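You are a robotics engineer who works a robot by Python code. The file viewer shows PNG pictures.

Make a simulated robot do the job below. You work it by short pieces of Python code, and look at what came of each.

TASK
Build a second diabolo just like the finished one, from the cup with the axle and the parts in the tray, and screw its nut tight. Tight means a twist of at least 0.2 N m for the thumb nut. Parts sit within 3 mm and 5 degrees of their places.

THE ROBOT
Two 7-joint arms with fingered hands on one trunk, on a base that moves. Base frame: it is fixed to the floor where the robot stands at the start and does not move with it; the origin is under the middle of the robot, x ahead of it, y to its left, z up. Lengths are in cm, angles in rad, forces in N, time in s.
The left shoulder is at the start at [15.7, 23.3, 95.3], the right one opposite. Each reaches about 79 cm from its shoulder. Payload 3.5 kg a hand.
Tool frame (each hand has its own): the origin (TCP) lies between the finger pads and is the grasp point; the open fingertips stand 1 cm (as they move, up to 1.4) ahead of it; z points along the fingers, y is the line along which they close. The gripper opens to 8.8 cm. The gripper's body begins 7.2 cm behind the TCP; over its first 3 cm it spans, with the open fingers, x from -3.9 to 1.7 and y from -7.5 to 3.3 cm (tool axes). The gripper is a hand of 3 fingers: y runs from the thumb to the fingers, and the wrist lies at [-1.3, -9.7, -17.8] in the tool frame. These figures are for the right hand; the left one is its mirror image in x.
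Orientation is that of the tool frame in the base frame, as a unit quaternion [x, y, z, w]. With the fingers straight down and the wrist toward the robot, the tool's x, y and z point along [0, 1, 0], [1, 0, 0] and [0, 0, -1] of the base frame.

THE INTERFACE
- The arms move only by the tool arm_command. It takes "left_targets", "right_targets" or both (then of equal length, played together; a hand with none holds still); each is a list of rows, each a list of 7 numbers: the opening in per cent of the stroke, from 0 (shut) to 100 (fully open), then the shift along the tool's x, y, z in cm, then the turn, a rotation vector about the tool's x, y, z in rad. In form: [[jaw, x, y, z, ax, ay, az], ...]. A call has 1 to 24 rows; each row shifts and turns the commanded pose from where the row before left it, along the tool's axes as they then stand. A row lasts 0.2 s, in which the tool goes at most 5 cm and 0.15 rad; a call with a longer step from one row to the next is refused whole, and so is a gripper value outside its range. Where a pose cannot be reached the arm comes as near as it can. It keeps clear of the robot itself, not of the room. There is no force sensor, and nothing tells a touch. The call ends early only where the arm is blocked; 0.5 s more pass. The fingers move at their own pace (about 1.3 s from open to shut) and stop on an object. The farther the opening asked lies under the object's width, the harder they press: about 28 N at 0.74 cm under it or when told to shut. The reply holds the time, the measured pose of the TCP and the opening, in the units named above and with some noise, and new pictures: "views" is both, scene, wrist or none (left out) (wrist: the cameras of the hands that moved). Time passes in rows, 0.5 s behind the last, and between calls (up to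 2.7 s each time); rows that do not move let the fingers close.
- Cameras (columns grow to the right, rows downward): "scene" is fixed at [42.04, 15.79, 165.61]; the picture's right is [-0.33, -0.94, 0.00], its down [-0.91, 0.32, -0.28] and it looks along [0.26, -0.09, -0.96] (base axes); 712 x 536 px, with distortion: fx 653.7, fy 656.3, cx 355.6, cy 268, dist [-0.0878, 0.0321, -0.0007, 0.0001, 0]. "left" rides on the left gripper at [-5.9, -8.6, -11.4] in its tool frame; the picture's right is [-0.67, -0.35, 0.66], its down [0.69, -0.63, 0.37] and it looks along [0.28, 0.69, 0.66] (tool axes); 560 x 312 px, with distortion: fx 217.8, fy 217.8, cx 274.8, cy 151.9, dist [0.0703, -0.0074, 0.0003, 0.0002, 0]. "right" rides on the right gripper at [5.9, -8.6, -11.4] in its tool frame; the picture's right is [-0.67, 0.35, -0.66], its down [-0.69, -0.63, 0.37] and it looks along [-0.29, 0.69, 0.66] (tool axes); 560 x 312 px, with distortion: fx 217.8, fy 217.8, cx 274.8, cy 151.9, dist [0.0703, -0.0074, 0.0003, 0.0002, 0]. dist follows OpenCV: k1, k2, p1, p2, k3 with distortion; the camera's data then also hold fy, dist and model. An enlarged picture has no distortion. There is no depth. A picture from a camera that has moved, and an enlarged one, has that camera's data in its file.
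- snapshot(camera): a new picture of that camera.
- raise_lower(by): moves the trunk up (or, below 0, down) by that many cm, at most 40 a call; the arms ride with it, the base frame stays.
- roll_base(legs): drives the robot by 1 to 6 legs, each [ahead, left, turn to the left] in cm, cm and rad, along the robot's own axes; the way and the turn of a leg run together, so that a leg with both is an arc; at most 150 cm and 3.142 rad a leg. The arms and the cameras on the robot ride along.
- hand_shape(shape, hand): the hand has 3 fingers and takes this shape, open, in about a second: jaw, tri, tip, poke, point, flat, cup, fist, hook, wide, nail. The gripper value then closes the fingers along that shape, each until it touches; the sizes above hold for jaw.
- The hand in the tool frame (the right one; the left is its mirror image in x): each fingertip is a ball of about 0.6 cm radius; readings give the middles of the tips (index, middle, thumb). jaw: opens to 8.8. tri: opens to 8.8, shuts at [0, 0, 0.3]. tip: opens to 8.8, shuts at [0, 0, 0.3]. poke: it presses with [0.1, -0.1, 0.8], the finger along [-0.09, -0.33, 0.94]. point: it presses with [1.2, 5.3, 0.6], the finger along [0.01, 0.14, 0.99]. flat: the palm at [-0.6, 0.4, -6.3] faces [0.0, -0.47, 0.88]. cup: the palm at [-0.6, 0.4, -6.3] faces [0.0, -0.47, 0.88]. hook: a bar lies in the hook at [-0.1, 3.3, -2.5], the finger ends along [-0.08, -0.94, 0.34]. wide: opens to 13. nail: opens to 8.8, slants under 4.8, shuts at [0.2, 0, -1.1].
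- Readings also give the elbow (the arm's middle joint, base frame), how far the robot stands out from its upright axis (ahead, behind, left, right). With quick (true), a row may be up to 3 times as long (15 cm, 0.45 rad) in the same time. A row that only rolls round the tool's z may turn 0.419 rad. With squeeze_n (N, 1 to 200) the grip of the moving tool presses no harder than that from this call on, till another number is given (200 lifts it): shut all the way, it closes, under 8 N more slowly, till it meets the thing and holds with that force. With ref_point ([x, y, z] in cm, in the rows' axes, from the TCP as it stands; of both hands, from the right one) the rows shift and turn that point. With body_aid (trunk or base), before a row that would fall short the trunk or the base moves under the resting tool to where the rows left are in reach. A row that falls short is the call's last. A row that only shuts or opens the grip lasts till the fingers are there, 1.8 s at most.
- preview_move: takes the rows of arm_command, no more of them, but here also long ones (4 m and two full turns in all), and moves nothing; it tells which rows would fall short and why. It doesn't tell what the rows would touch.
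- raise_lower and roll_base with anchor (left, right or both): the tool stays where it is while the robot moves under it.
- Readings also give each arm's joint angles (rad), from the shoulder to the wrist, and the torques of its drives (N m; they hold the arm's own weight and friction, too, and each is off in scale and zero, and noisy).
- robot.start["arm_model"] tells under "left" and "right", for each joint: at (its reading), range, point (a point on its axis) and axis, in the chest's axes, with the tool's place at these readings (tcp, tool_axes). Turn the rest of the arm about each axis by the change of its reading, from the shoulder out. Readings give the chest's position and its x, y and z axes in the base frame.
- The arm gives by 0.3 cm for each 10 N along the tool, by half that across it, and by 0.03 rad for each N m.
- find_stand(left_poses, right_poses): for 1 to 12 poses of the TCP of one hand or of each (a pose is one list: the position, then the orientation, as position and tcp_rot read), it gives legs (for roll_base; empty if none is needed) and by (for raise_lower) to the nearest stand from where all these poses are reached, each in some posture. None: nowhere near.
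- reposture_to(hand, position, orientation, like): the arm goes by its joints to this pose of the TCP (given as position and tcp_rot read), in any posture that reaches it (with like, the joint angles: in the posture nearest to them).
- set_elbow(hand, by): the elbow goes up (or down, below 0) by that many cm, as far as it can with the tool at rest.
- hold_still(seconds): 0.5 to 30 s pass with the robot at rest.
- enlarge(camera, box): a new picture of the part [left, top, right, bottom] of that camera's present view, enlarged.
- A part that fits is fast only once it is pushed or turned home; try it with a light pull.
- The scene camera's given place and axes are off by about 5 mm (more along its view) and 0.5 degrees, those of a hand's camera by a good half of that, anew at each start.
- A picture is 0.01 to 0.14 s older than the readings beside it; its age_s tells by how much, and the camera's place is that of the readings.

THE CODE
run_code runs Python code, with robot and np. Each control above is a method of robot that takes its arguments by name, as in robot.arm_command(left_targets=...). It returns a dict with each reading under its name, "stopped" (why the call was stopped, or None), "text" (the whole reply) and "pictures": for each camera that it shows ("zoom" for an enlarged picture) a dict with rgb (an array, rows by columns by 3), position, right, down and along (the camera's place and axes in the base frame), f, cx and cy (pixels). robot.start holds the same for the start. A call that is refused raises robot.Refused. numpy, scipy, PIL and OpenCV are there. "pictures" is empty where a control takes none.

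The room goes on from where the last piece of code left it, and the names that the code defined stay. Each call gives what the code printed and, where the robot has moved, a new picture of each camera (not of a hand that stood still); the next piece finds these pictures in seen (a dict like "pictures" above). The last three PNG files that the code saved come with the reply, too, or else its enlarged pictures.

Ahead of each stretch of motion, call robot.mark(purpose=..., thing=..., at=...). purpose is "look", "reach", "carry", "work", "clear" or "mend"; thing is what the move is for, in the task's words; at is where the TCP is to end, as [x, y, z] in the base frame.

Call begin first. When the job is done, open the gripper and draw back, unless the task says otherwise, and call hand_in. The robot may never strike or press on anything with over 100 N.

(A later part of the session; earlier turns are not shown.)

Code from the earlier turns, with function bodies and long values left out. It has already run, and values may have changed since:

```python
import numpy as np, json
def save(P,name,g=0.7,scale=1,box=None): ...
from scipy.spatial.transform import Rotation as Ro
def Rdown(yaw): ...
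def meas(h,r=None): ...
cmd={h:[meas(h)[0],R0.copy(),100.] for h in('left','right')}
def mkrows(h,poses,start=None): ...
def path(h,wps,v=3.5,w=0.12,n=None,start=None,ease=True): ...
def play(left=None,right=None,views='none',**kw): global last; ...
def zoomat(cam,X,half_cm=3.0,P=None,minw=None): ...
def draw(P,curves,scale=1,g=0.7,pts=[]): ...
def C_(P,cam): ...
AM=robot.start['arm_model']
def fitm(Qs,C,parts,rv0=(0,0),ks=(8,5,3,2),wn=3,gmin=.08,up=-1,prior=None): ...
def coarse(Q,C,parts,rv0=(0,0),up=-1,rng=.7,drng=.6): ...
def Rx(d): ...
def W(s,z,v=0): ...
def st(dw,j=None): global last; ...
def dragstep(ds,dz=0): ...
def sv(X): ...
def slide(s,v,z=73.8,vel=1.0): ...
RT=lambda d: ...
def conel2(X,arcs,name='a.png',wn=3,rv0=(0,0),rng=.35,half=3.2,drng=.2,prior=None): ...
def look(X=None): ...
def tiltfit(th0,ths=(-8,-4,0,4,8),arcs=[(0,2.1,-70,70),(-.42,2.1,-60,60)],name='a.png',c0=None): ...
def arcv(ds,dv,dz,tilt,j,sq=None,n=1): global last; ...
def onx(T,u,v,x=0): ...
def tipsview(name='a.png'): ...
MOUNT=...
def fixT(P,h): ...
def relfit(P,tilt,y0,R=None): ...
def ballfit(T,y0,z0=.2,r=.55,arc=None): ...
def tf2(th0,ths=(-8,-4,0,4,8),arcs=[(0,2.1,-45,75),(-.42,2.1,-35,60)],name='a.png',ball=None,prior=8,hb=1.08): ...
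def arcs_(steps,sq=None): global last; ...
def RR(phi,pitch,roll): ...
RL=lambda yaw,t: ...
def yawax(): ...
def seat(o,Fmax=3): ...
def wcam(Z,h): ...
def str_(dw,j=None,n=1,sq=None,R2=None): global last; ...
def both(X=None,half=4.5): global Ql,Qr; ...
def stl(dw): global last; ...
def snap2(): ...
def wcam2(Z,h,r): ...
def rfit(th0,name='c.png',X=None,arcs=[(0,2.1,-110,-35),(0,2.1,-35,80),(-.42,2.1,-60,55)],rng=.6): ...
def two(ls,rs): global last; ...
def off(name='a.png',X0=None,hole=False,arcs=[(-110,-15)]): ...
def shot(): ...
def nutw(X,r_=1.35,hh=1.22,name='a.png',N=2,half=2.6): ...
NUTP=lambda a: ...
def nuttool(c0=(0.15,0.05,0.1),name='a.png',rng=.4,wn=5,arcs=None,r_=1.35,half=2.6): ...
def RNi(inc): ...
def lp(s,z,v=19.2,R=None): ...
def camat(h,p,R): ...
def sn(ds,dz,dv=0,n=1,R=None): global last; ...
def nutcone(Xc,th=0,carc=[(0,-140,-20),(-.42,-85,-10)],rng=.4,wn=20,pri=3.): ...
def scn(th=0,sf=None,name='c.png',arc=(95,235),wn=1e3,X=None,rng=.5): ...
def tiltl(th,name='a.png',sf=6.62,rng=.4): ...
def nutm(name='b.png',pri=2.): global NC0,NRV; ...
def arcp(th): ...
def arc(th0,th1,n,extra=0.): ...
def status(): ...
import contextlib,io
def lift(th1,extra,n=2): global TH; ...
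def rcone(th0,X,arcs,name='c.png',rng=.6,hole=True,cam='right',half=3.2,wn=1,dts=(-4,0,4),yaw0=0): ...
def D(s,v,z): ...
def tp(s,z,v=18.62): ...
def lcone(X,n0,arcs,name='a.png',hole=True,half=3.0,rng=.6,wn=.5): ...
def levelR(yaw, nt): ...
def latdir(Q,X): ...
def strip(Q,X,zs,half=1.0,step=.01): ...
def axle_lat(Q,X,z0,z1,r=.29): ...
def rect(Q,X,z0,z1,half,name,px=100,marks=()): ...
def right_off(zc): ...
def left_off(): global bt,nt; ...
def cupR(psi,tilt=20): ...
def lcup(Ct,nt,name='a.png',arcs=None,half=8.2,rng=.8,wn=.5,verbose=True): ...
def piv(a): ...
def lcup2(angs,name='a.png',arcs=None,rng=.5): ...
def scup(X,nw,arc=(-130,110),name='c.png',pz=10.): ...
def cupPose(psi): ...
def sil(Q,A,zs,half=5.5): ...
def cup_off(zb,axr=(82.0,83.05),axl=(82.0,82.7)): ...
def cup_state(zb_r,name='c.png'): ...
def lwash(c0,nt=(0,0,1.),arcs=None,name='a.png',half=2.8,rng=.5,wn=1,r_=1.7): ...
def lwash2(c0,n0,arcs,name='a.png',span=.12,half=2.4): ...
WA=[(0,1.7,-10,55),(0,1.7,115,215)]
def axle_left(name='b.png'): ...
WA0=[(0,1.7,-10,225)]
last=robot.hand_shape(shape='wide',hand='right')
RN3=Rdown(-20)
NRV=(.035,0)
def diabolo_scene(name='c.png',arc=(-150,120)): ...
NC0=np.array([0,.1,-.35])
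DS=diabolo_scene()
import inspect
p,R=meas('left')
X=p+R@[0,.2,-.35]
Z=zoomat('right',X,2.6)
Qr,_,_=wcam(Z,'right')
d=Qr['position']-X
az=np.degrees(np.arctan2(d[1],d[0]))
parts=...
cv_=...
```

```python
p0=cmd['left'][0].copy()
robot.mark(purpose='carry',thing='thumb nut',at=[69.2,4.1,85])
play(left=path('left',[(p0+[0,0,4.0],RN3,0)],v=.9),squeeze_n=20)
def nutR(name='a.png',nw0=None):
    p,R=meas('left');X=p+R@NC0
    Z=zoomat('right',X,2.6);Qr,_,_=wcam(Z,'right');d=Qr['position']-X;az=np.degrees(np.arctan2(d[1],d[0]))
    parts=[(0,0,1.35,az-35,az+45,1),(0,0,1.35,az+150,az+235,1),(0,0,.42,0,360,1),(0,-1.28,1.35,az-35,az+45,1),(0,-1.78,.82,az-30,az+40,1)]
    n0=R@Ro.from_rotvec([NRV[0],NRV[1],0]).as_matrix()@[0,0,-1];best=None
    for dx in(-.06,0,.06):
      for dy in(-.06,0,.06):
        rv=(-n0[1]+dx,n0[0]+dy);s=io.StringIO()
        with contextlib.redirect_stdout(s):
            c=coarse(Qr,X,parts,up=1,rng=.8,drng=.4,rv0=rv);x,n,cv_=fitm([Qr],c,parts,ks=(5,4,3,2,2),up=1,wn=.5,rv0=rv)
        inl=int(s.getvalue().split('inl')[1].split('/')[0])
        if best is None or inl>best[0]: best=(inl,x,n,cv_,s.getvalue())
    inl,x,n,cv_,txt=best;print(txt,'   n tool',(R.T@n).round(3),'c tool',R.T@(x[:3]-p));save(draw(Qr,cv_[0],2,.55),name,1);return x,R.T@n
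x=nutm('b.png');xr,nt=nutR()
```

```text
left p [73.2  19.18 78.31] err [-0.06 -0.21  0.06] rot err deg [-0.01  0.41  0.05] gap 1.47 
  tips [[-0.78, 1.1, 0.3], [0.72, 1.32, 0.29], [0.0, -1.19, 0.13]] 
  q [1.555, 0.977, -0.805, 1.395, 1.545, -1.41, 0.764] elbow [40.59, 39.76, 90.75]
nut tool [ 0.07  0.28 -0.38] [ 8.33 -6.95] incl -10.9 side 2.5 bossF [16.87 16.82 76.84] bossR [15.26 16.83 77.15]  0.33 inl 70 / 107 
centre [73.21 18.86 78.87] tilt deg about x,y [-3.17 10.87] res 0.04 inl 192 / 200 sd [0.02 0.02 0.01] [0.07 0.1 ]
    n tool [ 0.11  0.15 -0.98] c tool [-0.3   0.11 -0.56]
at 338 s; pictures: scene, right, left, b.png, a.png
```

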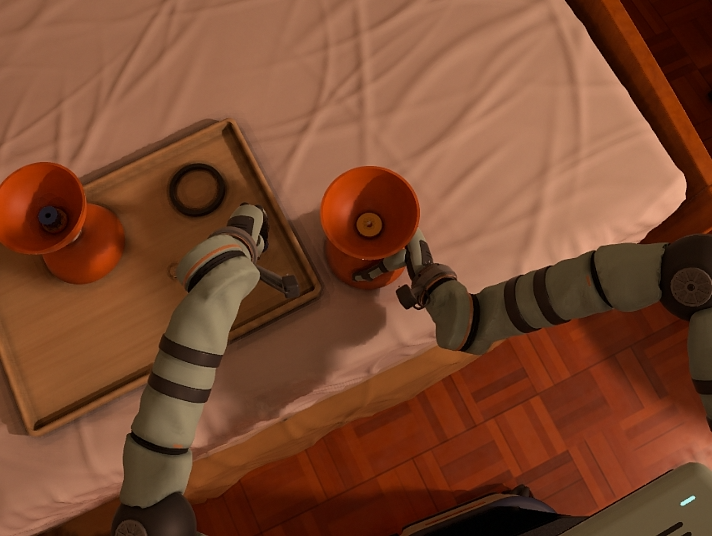

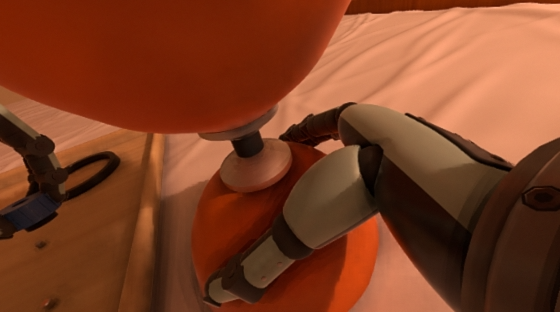

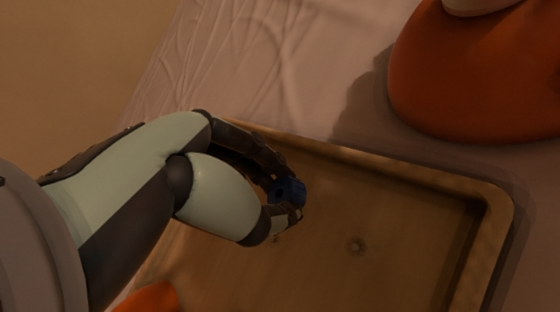

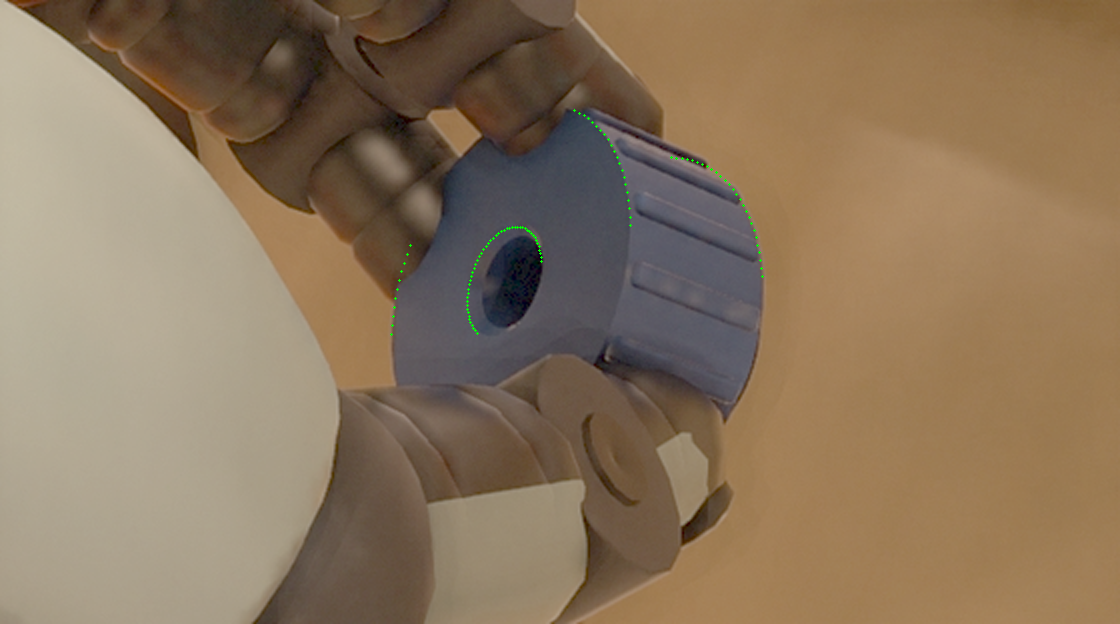

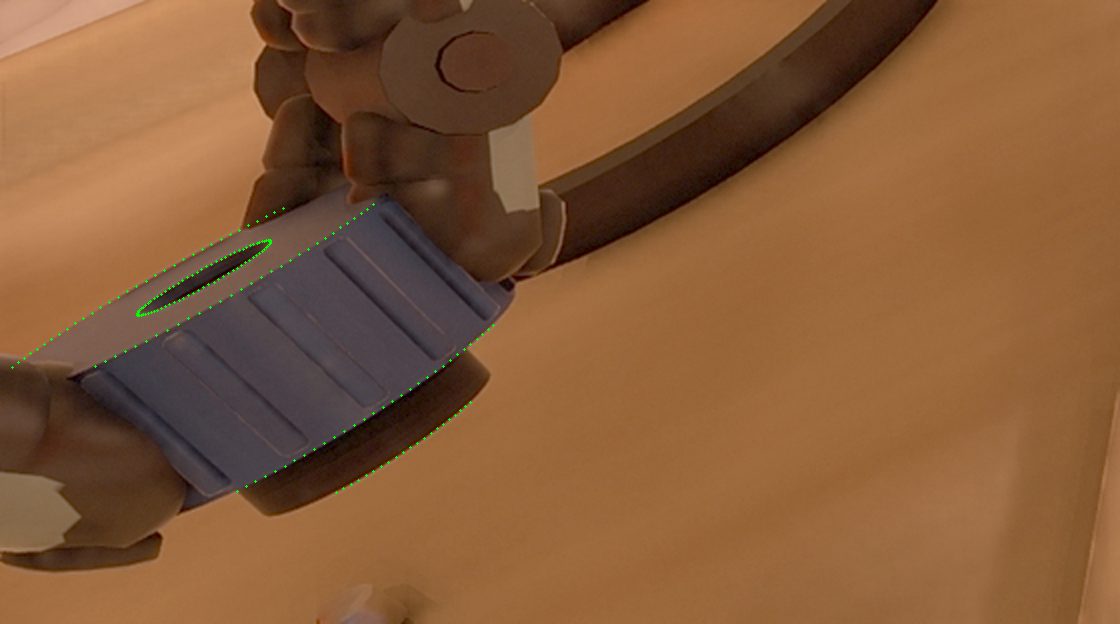

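```python
print(np.array(AM['left']['range']))
def lev(nt):
    nt=np.array(nt,float);nt/=np.linalg.norm(nt);a=np.cross(nt,[0,0,-1.]);s=np.linalg.norm(a)
    return Ro.from_rotvec(a/s*np.arcsin(s)).as_matrix() if s>1e-9 else np.eye(3)
NT=np.array([.115,.148,-.982]);print(lev(NT)@NT)
def npose(top,yaw,jaw=0,nc=None,nt=None):
    nc=NC0 if nc is None else nc;nt=NT if nt is None else nt
    R=Rdown(yaw)@lev(nt);return (np.array(top,float)-R@nc,R,jaw)
AX=np.array([69.17,4.08])
for y0 in(65,50,35):
    wps=[npose([73,18.5,88],-10),npose([72,14,91.5],5),npose([*AX,91.5],y0-20),npose([*AX,87],y0),npose([*AX,85.3],y0)]+[npose([*AX,85.3],y) for y in np.linspace(y0,-95,9)[1:]]
    rows=mkrows('left',wps);r=robot.preview_move(left_targets=rows);print(y0,r['text'][:700])
```

```text
[[-1.15  2.97]
 [-0.4   2.57]
 [-2.57  2.57]
 [ 0.03  2.51]
 [-2.86  2.86]
 [-2.86  2.86]
 [-3.    3.  ]]
[-0. -0. -1.]
65 every row is in reach
left fingertips at the last pose, as now bent (base frame): [[68.2, 3.2, 84.8], [69.7, 2.9, 85.0], [69.2, 5.5, 84.6]]
50 every row is in reach
left fingertips at the last pose, as now bent (base frame): [[68.2, 3.2, 84.8], [69.7, 2.9, 85.0], [69.2, 5.4, 84.6]]
35 every row is in reach
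left fingertips at the last pose, as now bent (base frame): [[68.2, 3.2, 84.7], [69.7, 2.9, 84.9], [69.2, 5.4, 84.6]]
at 338 s; pictures: scene
```

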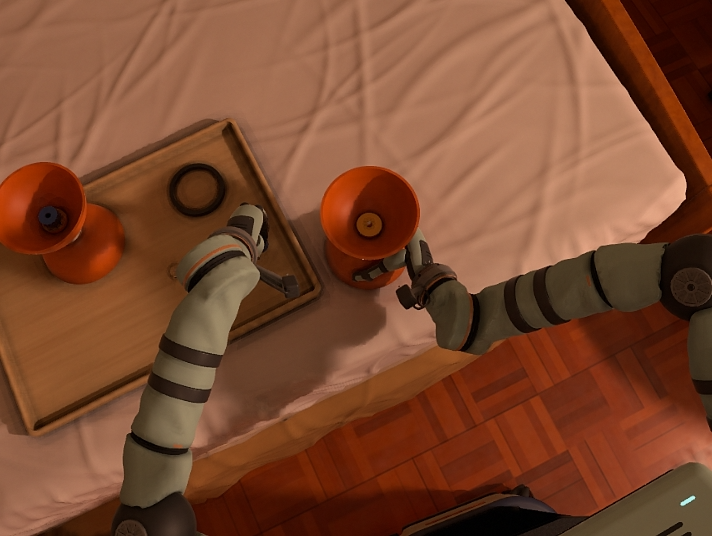

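```python
robot.mark(purpose='carry',thing='thumb nut',at=[69.1,3.9,86.9])
Y0=60
wps=[npose([73,18.5,87.5],-12),npose([72.3,15.5,91],0),npose([70,7,91.5],35),npose([*AX,90],52),npose([*AX,87.3],Y0)]
play(left=path('left',wps,v=2.6,w=.11),squeeze_n=20)
x=nutm('a.png');c=axle_left('b.png')
save(robot.snapshot(camera='scene')['pictures']['scene'],'c.png',.7,1.5)
```

```text
left p [68.88  3.9  86.96] err [-0.2   0.02  0.08] rot err deg [ 0.06  0.18 -0.26] gap 1.3 
  tips [[-0.71, 1.22, 0.36], [0.78, 1.19, 0.26], [-0.02, -1.22, 0.13]] 
  q [2.283, 0.3, -1.616, 0.784, 2.231, -2.468, 2.779] elbow [43.64, 14.37, 103.3]
Traceback (most recent call last):
  File "code251", line 5, in <module>
    x=nutm('a.png');c=axle_left('b.png')
  File "code180", line 3, in nutm
    p,R=meas('left');Z=zoomat('left',p+R@[.4,0,.5],2.4);T=fixT(Z,'left');Q,p,R=wcam(Z,'left');best=None
                                                          ~~~~^^^^^^^^^^
  File "code116", line 3, in fixT
    Q={k:v for k,v in P.items() if not str(k).startswith('_sm')};Q.update(position=MOUNT[h][0].copy(),right=AX[h][0],down=AX[h][1],along=AX[h][2]);return C_(Q,h)
                                                                                                            ~~^^^
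IndexError: only integers, slices (`:`), ellipsis (`...`), numpy.newaxis (`None`) and integer or boolean arrays are valid indices
at 343 s; pictures: scene, left, 1478_zoom.png
```

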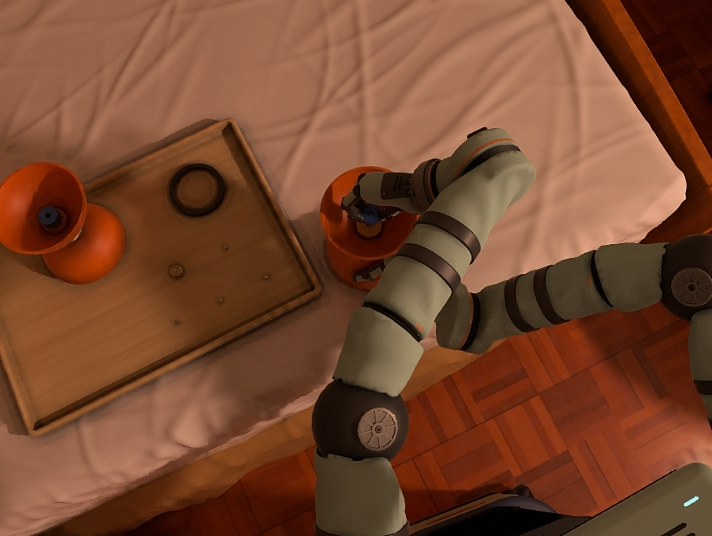

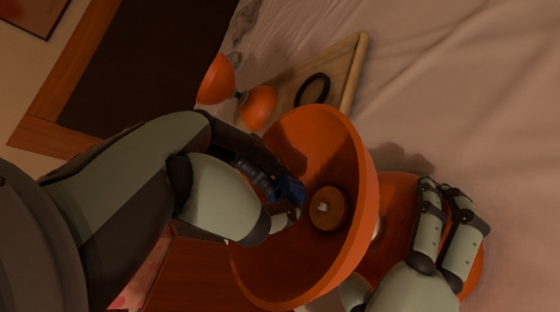

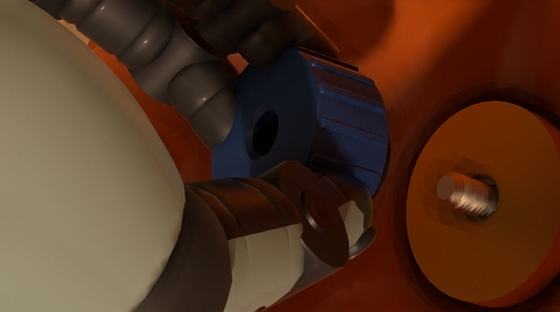

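```python
import linecache,re
AXY=np.array([69.17,4.08])
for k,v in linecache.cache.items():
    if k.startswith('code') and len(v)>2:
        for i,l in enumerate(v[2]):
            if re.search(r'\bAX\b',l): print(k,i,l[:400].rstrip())
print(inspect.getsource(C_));print(MOUNT)
```

```text
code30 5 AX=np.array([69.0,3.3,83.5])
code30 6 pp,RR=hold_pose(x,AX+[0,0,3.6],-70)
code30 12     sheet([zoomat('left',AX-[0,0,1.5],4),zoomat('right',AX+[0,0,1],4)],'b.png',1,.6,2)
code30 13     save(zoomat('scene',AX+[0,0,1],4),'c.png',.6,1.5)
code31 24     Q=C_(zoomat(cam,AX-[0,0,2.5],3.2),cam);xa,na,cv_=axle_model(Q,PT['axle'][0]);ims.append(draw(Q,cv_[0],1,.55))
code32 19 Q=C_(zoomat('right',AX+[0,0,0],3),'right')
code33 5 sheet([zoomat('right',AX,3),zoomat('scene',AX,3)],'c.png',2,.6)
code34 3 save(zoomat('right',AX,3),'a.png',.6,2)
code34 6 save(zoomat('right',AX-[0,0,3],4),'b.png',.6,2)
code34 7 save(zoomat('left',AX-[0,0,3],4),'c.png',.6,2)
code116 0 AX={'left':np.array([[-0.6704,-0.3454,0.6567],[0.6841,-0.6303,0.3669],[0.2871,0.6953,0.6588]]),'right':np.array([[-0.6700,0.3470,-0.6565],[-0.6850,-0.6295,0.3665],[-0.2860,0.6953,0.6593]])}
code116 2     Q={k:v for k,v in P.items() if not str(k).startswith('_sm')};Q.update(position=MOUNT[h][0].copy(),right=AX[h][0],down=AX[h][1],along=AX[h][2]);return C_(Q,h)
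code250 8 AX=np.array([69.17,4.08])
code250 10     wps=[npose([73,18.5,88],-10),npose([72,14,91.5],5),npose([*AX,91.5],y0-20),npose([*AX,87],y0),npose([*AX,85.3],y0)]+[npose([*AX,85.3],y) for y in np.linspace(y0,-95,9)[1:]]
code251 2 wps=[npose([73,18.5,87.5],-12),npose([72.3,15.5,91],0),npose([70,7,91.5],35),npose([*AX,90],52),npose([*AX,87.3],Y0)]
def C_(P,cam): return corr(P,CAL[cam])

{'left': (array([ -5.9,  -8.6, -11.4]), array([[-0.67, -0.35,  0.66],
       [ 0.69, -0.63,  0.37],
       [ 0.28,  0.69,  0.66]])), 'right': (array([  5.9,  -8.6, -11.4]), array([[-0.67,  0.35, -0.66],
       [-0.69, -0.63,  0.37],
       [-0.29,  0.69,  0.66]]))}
at 343 s; pictures: none, as the robot has not moved
```

```python
AX={'left':np.array([[-0.6704,-0.3454,0.6567],[0.6841,-0.6303,0.3669],[0.2871,0.6953,0.6588]]),'right':np.array([[-0.6700,0.3470,-0.6565],[-0.6850,-0.6295,0.3665],[-0.2860,0.6953,0.6593]])}
x=nutm('a.png');c=axle_left('b.png')
save(zoomat('scene',np.r_[DS[:2],86],4),'c.png',.5,1.5)
```

```text
nut tool [ 0.13  0.36 -0.39] [  8.62 -11.35] incl 3.5 side 2.8 bossF [11.24  2.42 85.62] bossR [ 9.61  2.41 85.52]  0.32 inl 77 / 112 
cup rim [69.18  4.1  87.58] [ 0.27 -0.63] 0.25 inl 295 / 383 sd [0.02 0.05 0.06] [0.16 0.24]
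at 343 s; pictures: a.png, b.png, c.png
```

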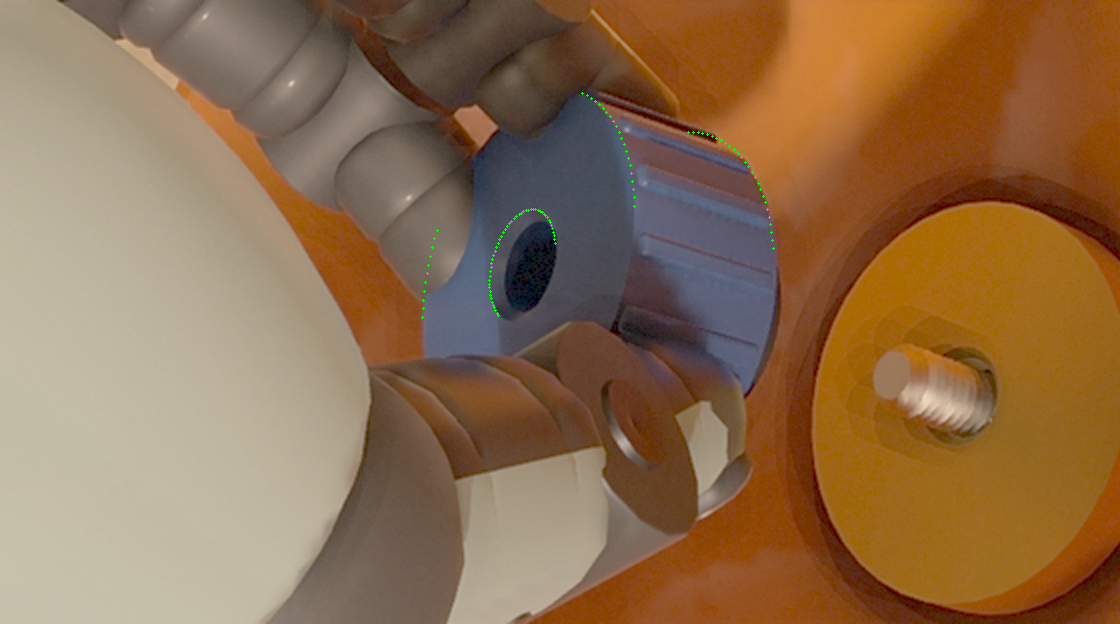

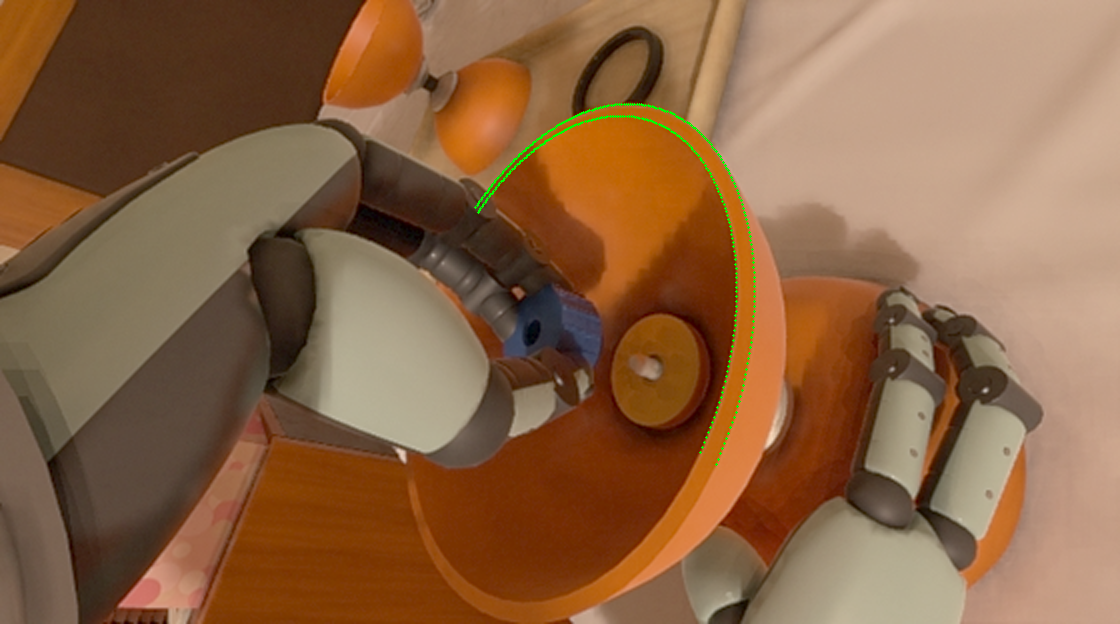

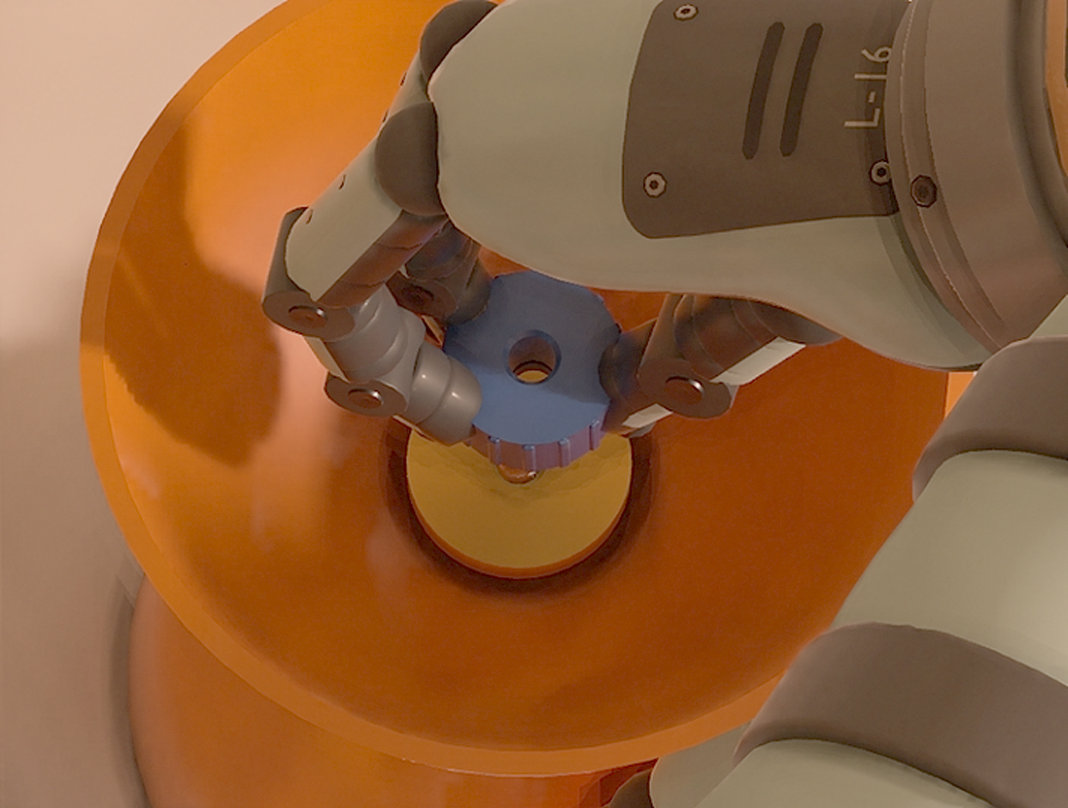

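```python
print(WA0,WA)
def bestfit(Q,X,parts,n0,up=1,span=.05,rng=.3,drng=0,prior=None,wn=.5,gmin=.05):
    best=None;n0=np.array(n0)*up
    for dx in((-span,0,span) if span else (0,)):
      for dy in((-span,0,span) if span else (0,)):
        rv=(-n0[1]+dx,n0[0]+dy);s=io.StringIO()
        with contextlib.redirect_stdout(s):
            c=coarse(Q,X,parts,up=up,rng=rng,drng=drng,rv0=rv);x,n,cv_=fitm([Q],c,parts,ks=(4,3,2,2),up=up,wn=wn,rv0=rv,prior=prior,gmin=gmin)
        inl=int(s.getvalue().split('inl')[1].split('/')[0])
        if best is None or inl>best[0]: best=(inl,x,n,cv_,s.getvalue())
    return best[1],best[2],best[3][0],best[4].split('res')[1].strip()
p,R=meas('left');Xn=p+R@NC0
Z=zoomat('left',Xn-[0,0,2.4],3.0);Q,p,R=wcam(Z,'left');d=Q['position']-Xn;az=np.degrees(np.arctan2(d[1],d[0]));print('az',az,'elev',np.degrees(np.arcsin(d[2]/np.linalg.norm(d))))
pn=[(0,0,1.35,az+20,az+100,1),(0,0,1.35,az-150,az-115,1),(0,0,.42,0,360,1),(0,-1.28,1.35,az+5,az+80,1)]
xn,nn,c1,t=bestfit(Q,Xn,pn,R@Ro.from_rotvec([*NRV,0]).as_matrix()@[0,0,-1]);print('nut',xn[:3],nn,t)
rw=WA0[0][1];pw=[(0,0,rw,0,360,1)]
xw,nw_,c2,t=bestfit(Q,np.r_[AXY,82.7],pw,[0,0,1],span=0,rng=.5,drng=.2,wn=30);print('washer',xw[:3],nw_,t)
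tipc=[np.array([xw[0]+.2*np.cos(a),xw[1]+.2*np.sin(a),xw[2]+.8]) for a in np.linspace(0,6.3,30)]
save(draw(Q,c1+c2+[np.array(tipc)],2,.5),'a.png',1)
Zs=zoomat('scene',np.r_[DS[:2],85.5],3);Qs=C_(Zs,'scene');d=Qs['position']-Xn;azs=np.degrees(np.arctan2(d[1],d[0]));print('azs',azs)
ps=[(0,0,1.35,azs-22,azs+50,1),(0,0,1.35,azs+120,azs+195,1),(0,0,.42,0,360,1),(0,-1.28,1.35,azs-22,azs+50,1)]
xs,ns,c1,t=bestfit(Qs,Xn+[.19,.04,.27],ps,nn,prior=np.array([0,0,100.]),rng=.5);print('nut scene',xs[:3],ns,t)
xws,_,c2,t=bestfit(Qs,np.r_[DS[:2],xw[2]+.27],[(0,0,rw,azs-110,azs+110,1)],[0,0,1],span=0,rng=.5,wn=300,prior=np.array([0,0,100.]));print('washer scene',xws[:3],t)
save(draw(Qs,c1+c2,1.6,.5),'b.png',1)
```

```text
[(0, 1.7, -10, 225)] [(0, 1.7, -10, 55), (0, 1.7, 115, 215)]
az -84.06066325559806 elev 35.29933541357324
nut [68.99  4.29 87.32] [-0.06  0.04  1.  ] 0.26 inl 112 / 158 sd [0.   0.02 0.02] [0.3  0.29]
washer [69.22  4.04 82.78] [-0. -0.  1.] 0.01 inl 161 / 164 sd [0.   0.01 0.01] [0.1 0.1]
azs 157.18867550360764
nut scene [69.21  4.13 87.7 ] [-0.02 -0.09  1.  ] 0.45 inl 103 / 169 sd [0.   0.   0.01] [0.55 0.37]
washer scene [69.19  4.25 83.  ] 0.23 inl 83 / 104 sd [0.   0.   0.01] [0.1  0.11]
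at 343 s; pictures: a.png, b.png
```

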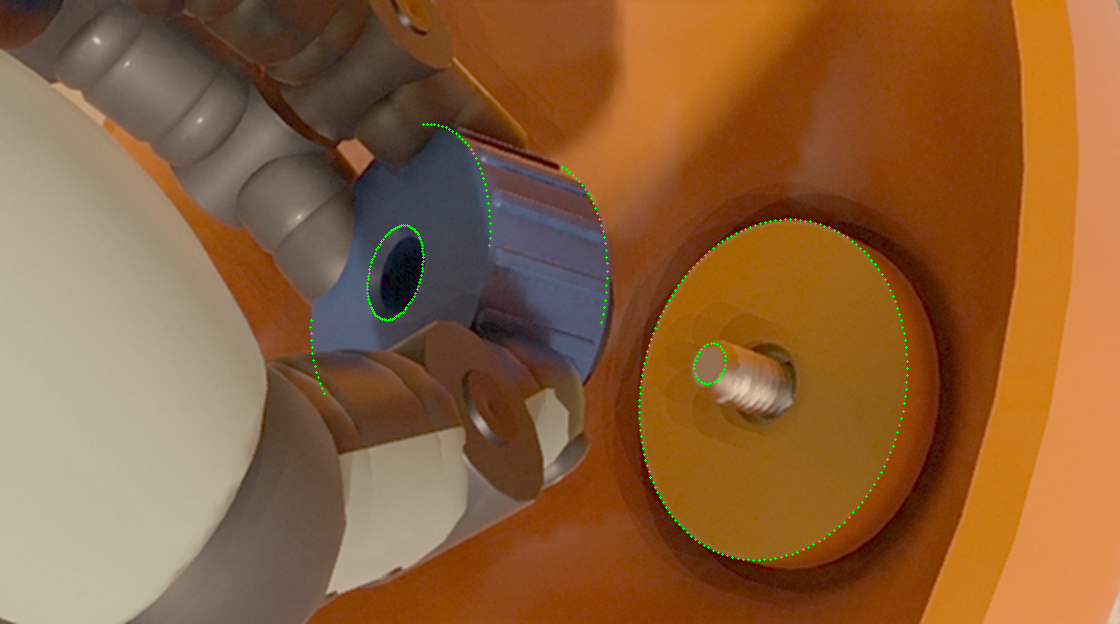

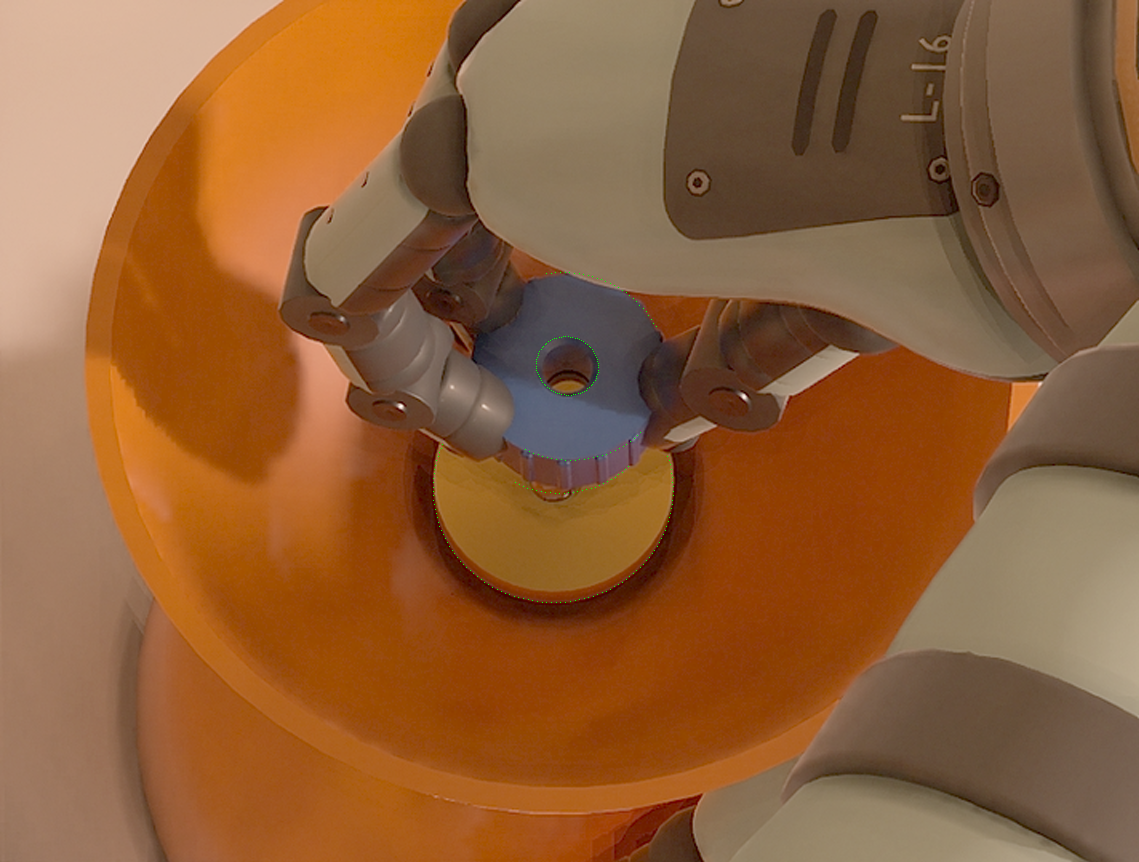

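```python
def tri2(A,a,B,b):
    u=(a-A)/np.linalg.norm(a-A);v=(b-B)/np.linalg.norm(b-B);t=np.linalg.lstsq(np.c_[u,-v],B-A,rcond=None)[0];P1=A+t[0]*u;P2=B+t[1]*v;return (P1+P2)/2,np.linalg.norm(P1-P2)
Zs=zoomat('scene',np.r_[DS[:2],85.5],2);Qs=C_(Zs,'scene');print(Qs['f'],Qs['rgb'].shape)
for th in(.35,.4,.45,.5):
    xws,_,c2,t=bestfit(Qs,np.r_[DS[:2],xw[2]+.27],[(0,0,rw,azs-100,azs+100,1),(0,-th,rw,azs-60,azs+60,1)],[0,0,1],span=0,rng=.4,wn=300,prior=np.array([0,0,100.]));print(th,'washer scene',xws[:3],t)
ds=diabolo_scene('c.png',arc=(30,200))
save(Zs,'b.png',.45,3,box=[230,130,480,400])
```

```text
3900.7 (539, 712, 3)
0.35 washer scene [69.27  4.21 83.03] 0.25 inl 134 / 149 sd [0.01 0.   0.  ] [0.13 0.53]
0.4 washer scene [69.29  4.21 83.03] 0.24 inl 148 / 149 sd [0.   0.   0.01] [0.14 0.45]
0.45 washer scene [69.31  4.2  83.03] 0.01 inl 148 / 149 sd [0.   0.   0.01] [0.1  0.36]
0.5 washer scene [69.33  4.2  83.03] 0.0 inl 149 / 149 sd [0.   0.   0.01] [0.1 0.1]
scene rim [69.35  4.17 87.83] [-0.48 -0.58] 0.25 inl 191 / 214 sd [0.01 0.   0.01] [0.27 0.18]
at 343 s; pictures: c.png, b.png
```

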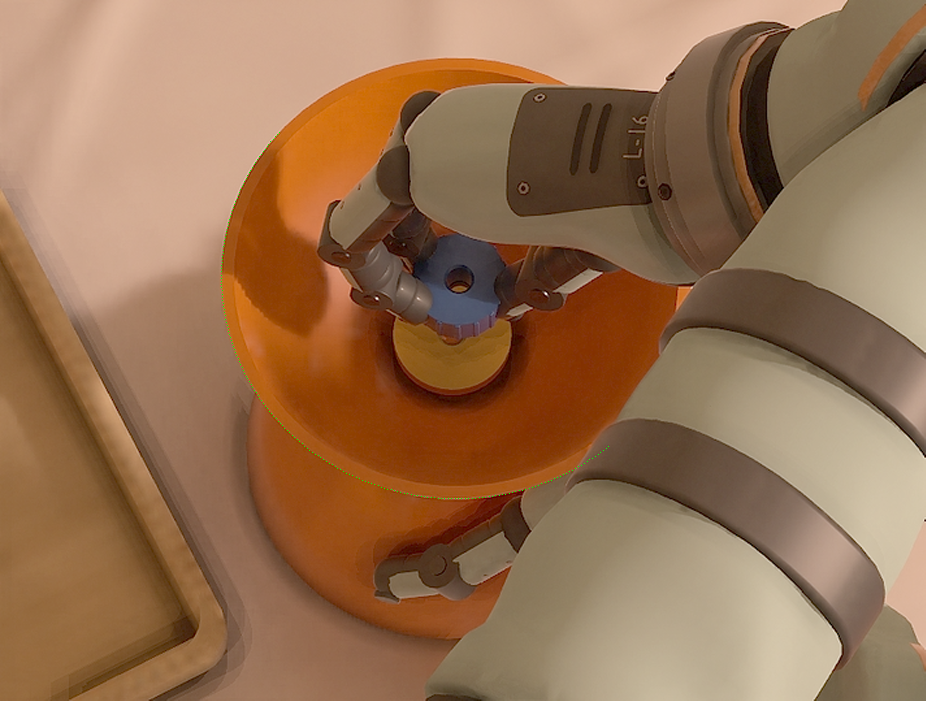

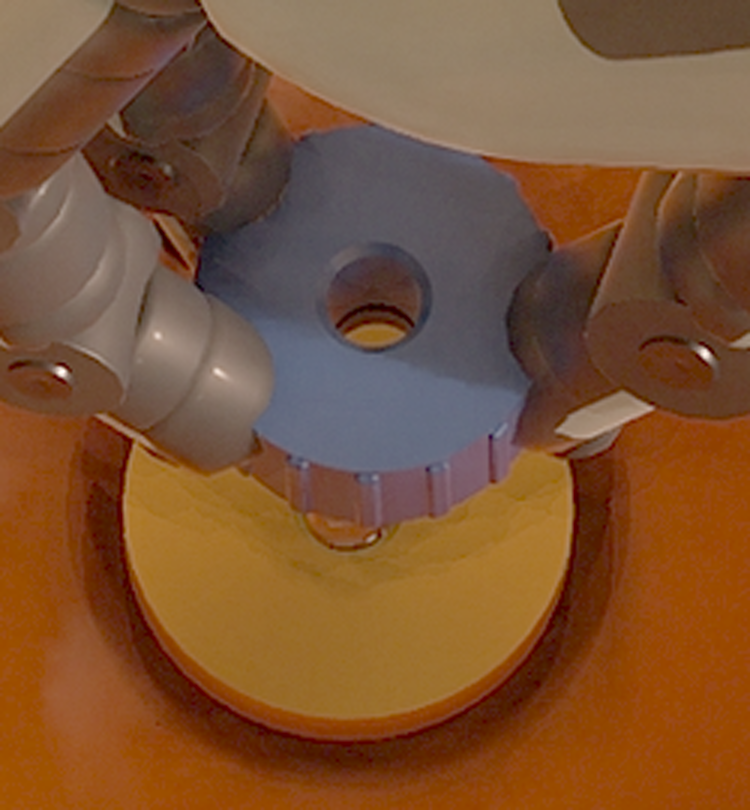

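```python
WS=np.array([69.33,4.2,83.03]);WL=xw[:3].copy();NW=nn.copy()
def pair(wa=(0,360),sa=True):
    global NC0,NT,NRV,WL,WS
    p,R=meas('left');Xn=p+R@NC0
    Z=zoomat('left',(Xn+WL)/2,3.0 if Xn[2]>86.3 else 2.5);Q,p,R=wcam(Z,'left');d=Q['position']-Xn;az=np.degrees(np.arctan2(d[1],d[0]))
    pn=[(0,0,1.35,az+20,az+100,1),(0,0,1.35,az-150,az-115,1),(0,0,.42,0,360,1),(0,-1.28,1.35,az+5,az+80,1)]
    xn,nn,c1,t=bestfit(Q,Xn,pn,R@NT);print('nut left',xn[:3],nn.round(3),t)
    xw,nw_,c2,t=bestfit(Q,WL,[(0,0,rw,az+wa[0],az+wa[1],1)],[0,0,1],span=0,rng=.3,drng=0,wn=100);print('washer left',xw[:3],t);WL=xw[:3].copy()
    Zs=zoomat('scene',np.r_[DS[:2],85],2);Qs=C_(Zs,'scene')
    xws,_,c4,t=bestfit(Qs,WS,[(0,0,rw,azs-50,azs+50,1),(0,-.5,rw,azs-50,azs+50,1)],[0,0,1],span=0,rng=.1,wn=300,prior=np.array([0,0,100.]));print('washer scene',xws[:3],t)
    off=WL-xws[:3];Q2={k:v for k,v in Qs.items()};Q2['position']=Qs['position']+off
    ps=[(0,0,1.35,azs-22,azs+50,1),(0,0,.42,0,360,1),(0,-1.28,1.35,azs-22,azs+50,1)]
    xs,ns,c3,t=bestfit(Q2,xn[:3],ps,nn,span=0,prior=np.array([0,0,100.]),rng=.4,wn=3);print('nut scene',xs[:3],ns.round(3),t)
    top,miss=tri2(Q['position'],xn[:3],Q2['position'],xs[:3]);print('tri',top,'miss',round(miss,3))
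    pj=pn+[(1,)+q[1:] for q in ps]
    with contextlib.redirect_stdout(io.StringIO()): xj,nj,cj=fitm([Q,Q2],top,pj,rv0=(-nn[1],nn[0]),ks=(3,2,2),up=1,wn=.5,gmin=.05)
    print('joint',xj[:3],nj.round(3))
    print('top-washer',top-WL,' boss-washer',top-1.78*nj-WL,' top in tool',R.T@(top-p))
    save(draw(Q,cj[0]+c2,2,.5),'a.png',1);save(draw(Q2,cj[1]+[c+off for c in c4],2,.5),'b.png',1,box=[400,200,1024,900])
    NC0=R.T@(top-p);NT=R.T@nj;return top,nj,p,R
top,nj,p,R=pair()
```

```text
nut left [68.99  4.26 87.35] [-0.06  0.04  1.  ] 0.29 inl 118 / 160 sd [0.   0.02 0.02] [0.32 0.3 ]
washer left [69.22  4.04 82.78] 0.01 inl 161 / 164 sd [0.   0.01 0.01] [0.1 0.1]
washer scene [69.33  4.2  83.03] 0.0 inl 95 / 95 sd [0. 0. 0.] [0.1  0.11]
nut scene [69.11  3.97 87.41] [-0.07  0.04  1.  ] 0.2 inl 106 / 146 sd [0.   0.   0.01] [0.72 0.29]
tri [69.04  3.99 87.55] miss 0.038
joint [69.04  3.99 87.55] [-0.09  0.04  0.99]
top-washer [-0.18 -0.05  4.77]  boss-washer [-0.02 -0.13  3.  ]  top in tool [-0.03  0.19 -0.64]
at 343 s; pictures: a.png, b.png
```

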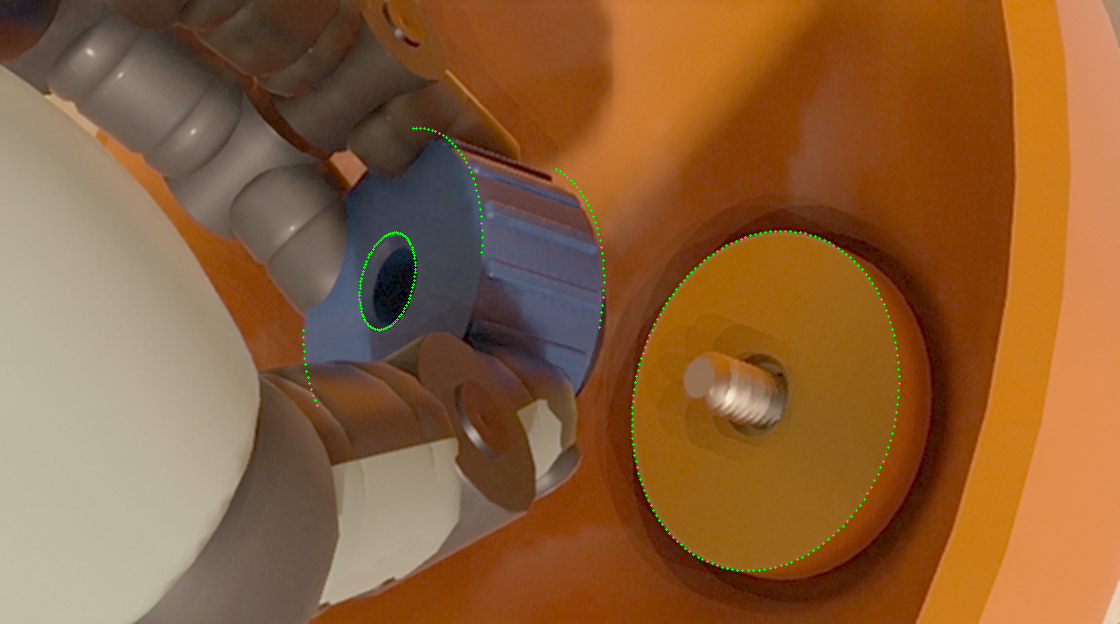

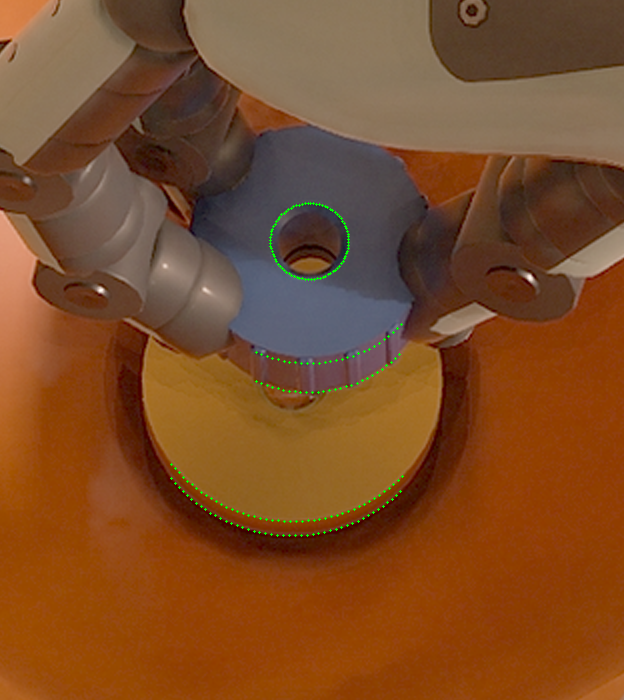

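```python
src=inspect.getsource(pair).replace('1.35','1.30').replace('1.28','1.23').replace('.42','.405').replace('1.78','1.71')
exec(src);PAIRSRC=src
top,nj,p,R=pair();print(NC0,NT)
```

```text
nut left [69.03  3.84 87.65] [-0.07  0.04  1.  ] 0.28 inl 116 / 157 sd [0.   0.03 0.02] [0.3  0.26]
washer left [69.22  4.04 82.78] 0.0 inl 162 / 164 sd [0.   0.01 0.01] [0.1 0.1]
washer scene [69.32  4.2  83.04] 0.01 inl 95 / 95 sd [0. 0. 0.] [0.1 0.1]
nut scene [69.02  4.   87.62] [-0.03  0.05  1.  ] 0.28 inl 94 / 136 sd [0.   0.   0.01] [0.66 0.25]
tri [69.03  3.98 87.55] miss 0.025
joint [69.03  3.97 87.56] [-0.05  0.04  1.  ]
top-washer [-0.19 -0.06  4.77]  boss-washer [-0.11 -0.13  3.07]  top in tool [-0.02  0.18 -0.64]
[-0.02  0.18 -0.64] [ 0.18  0.16 -0.97]
at 343 s; pictures: a.png, b.png
```

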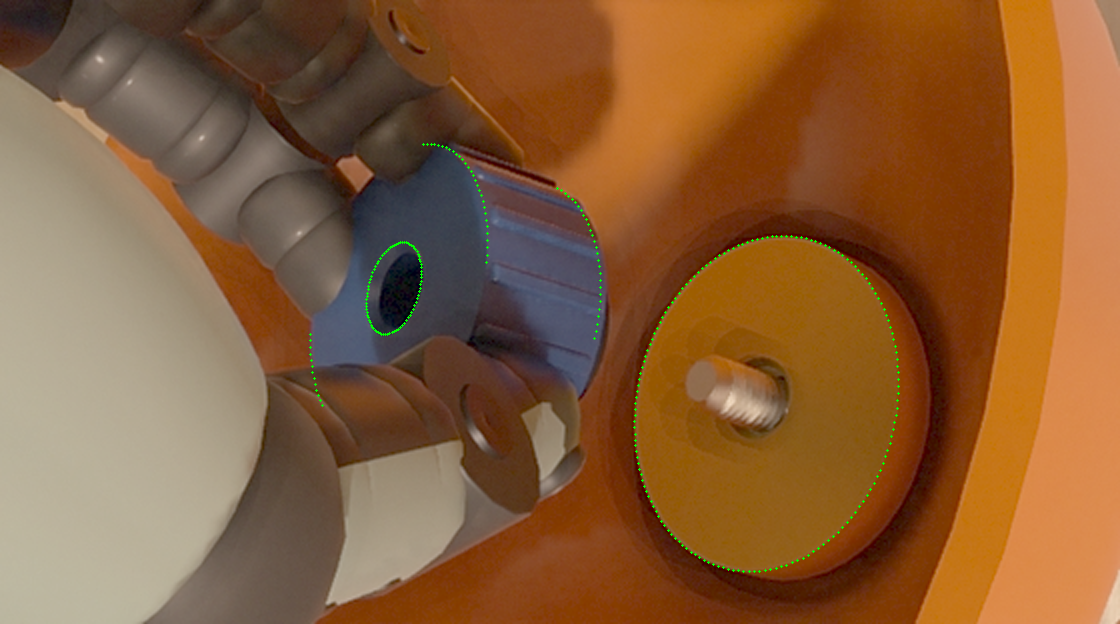

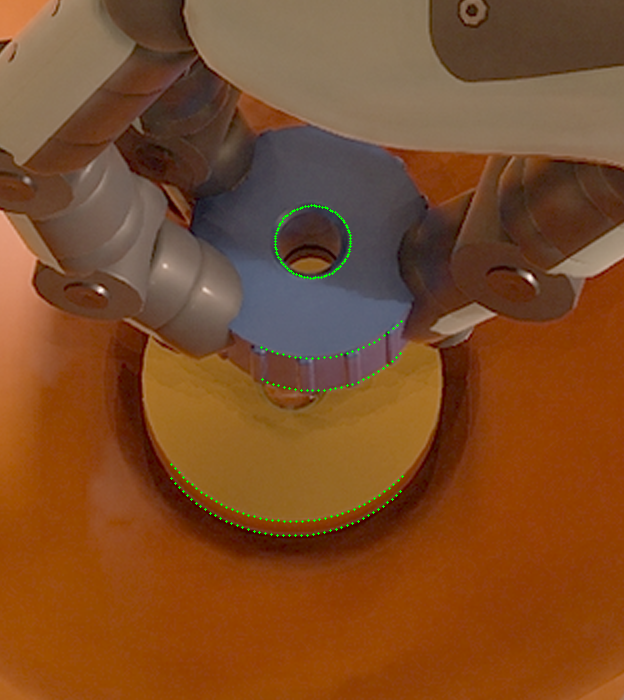

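```python
def corr_pose(top,n,target,frac=1.):
    a=np.cross(n,[0,0,1.]);dR=Ro.from_rotvec(a*frac).as_matrix();pc,Rc,j=cmd['left']
    tc=pc+Rc@NC0;R2=dR@Rc;return (tc+(np.array(target)-top)-R2@NC0,R2,j)
robot.mark(purpose='carry',thing='thumb nut',at=[69.2,3.9,85.0])
nj=np.array([-.06,.04,1]);nj/=np.linalg.norm(nj);NT=R.T@nj
play(left=path('left',[corr_pose(top,nj,WL+[0,0,2.85])],v=.6,w=.03),squeeze_n=20)
ref=last
top,nj,p,R=pair(wa=(-100,100));print(NC0,NT)
```

```text
left p [69.12  3.98 85.08] err [-0.11  0.01  0.11] rot err deg [-0.34  0.18 -0.15] gap 1.3 
  tips [[-0.71, 1.22, 0.36], [0.78, 1.19, 0.26], [-0.02, -1.22, 0.13]] 
  q [2.255, 0.211, -1.662, 0.625, 2.22, -2.442, 2.656] elbow [43.42, 12.28, 101.78]
nut left [69.4   3.75 85.76] [-0.    0.01  1.  ] 0.27 inl 107 / 156 sd [0.   0.02 0.01] [0.27 0.25]
washer left [69.27  3.99 82.66] 0.48 inl 48 / 83 sd [0.   0.02 0.02] [0.46 0.26]
washer scene [69.32  4.2  83.03] 0.19 inl 82 / 95 sd [0.   0.   0.01] [0.13 0.15]
nut scene [69.31  3.91 85.71] [0.04 0.03 1.  ] 0.29 inl 82 / 131 sd [0.   0.   0.01] [0.93 0.35]
tri [69.35  3.9  85.64] miss 0.048
joint [69.36  3.91 85.64] [0.   0.01 1.  ]
top-washer [ 0.08 -0.08  2.99]  boss-washer [ 0.08 -0.09  1.28]  top in tool [-0.03  0.13 -0.67]
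[-0.03  0.13 -0.67] [ 0.19  0.15 -0.97]
at 344 s; pictures: scene, left, a.png, b.png
```

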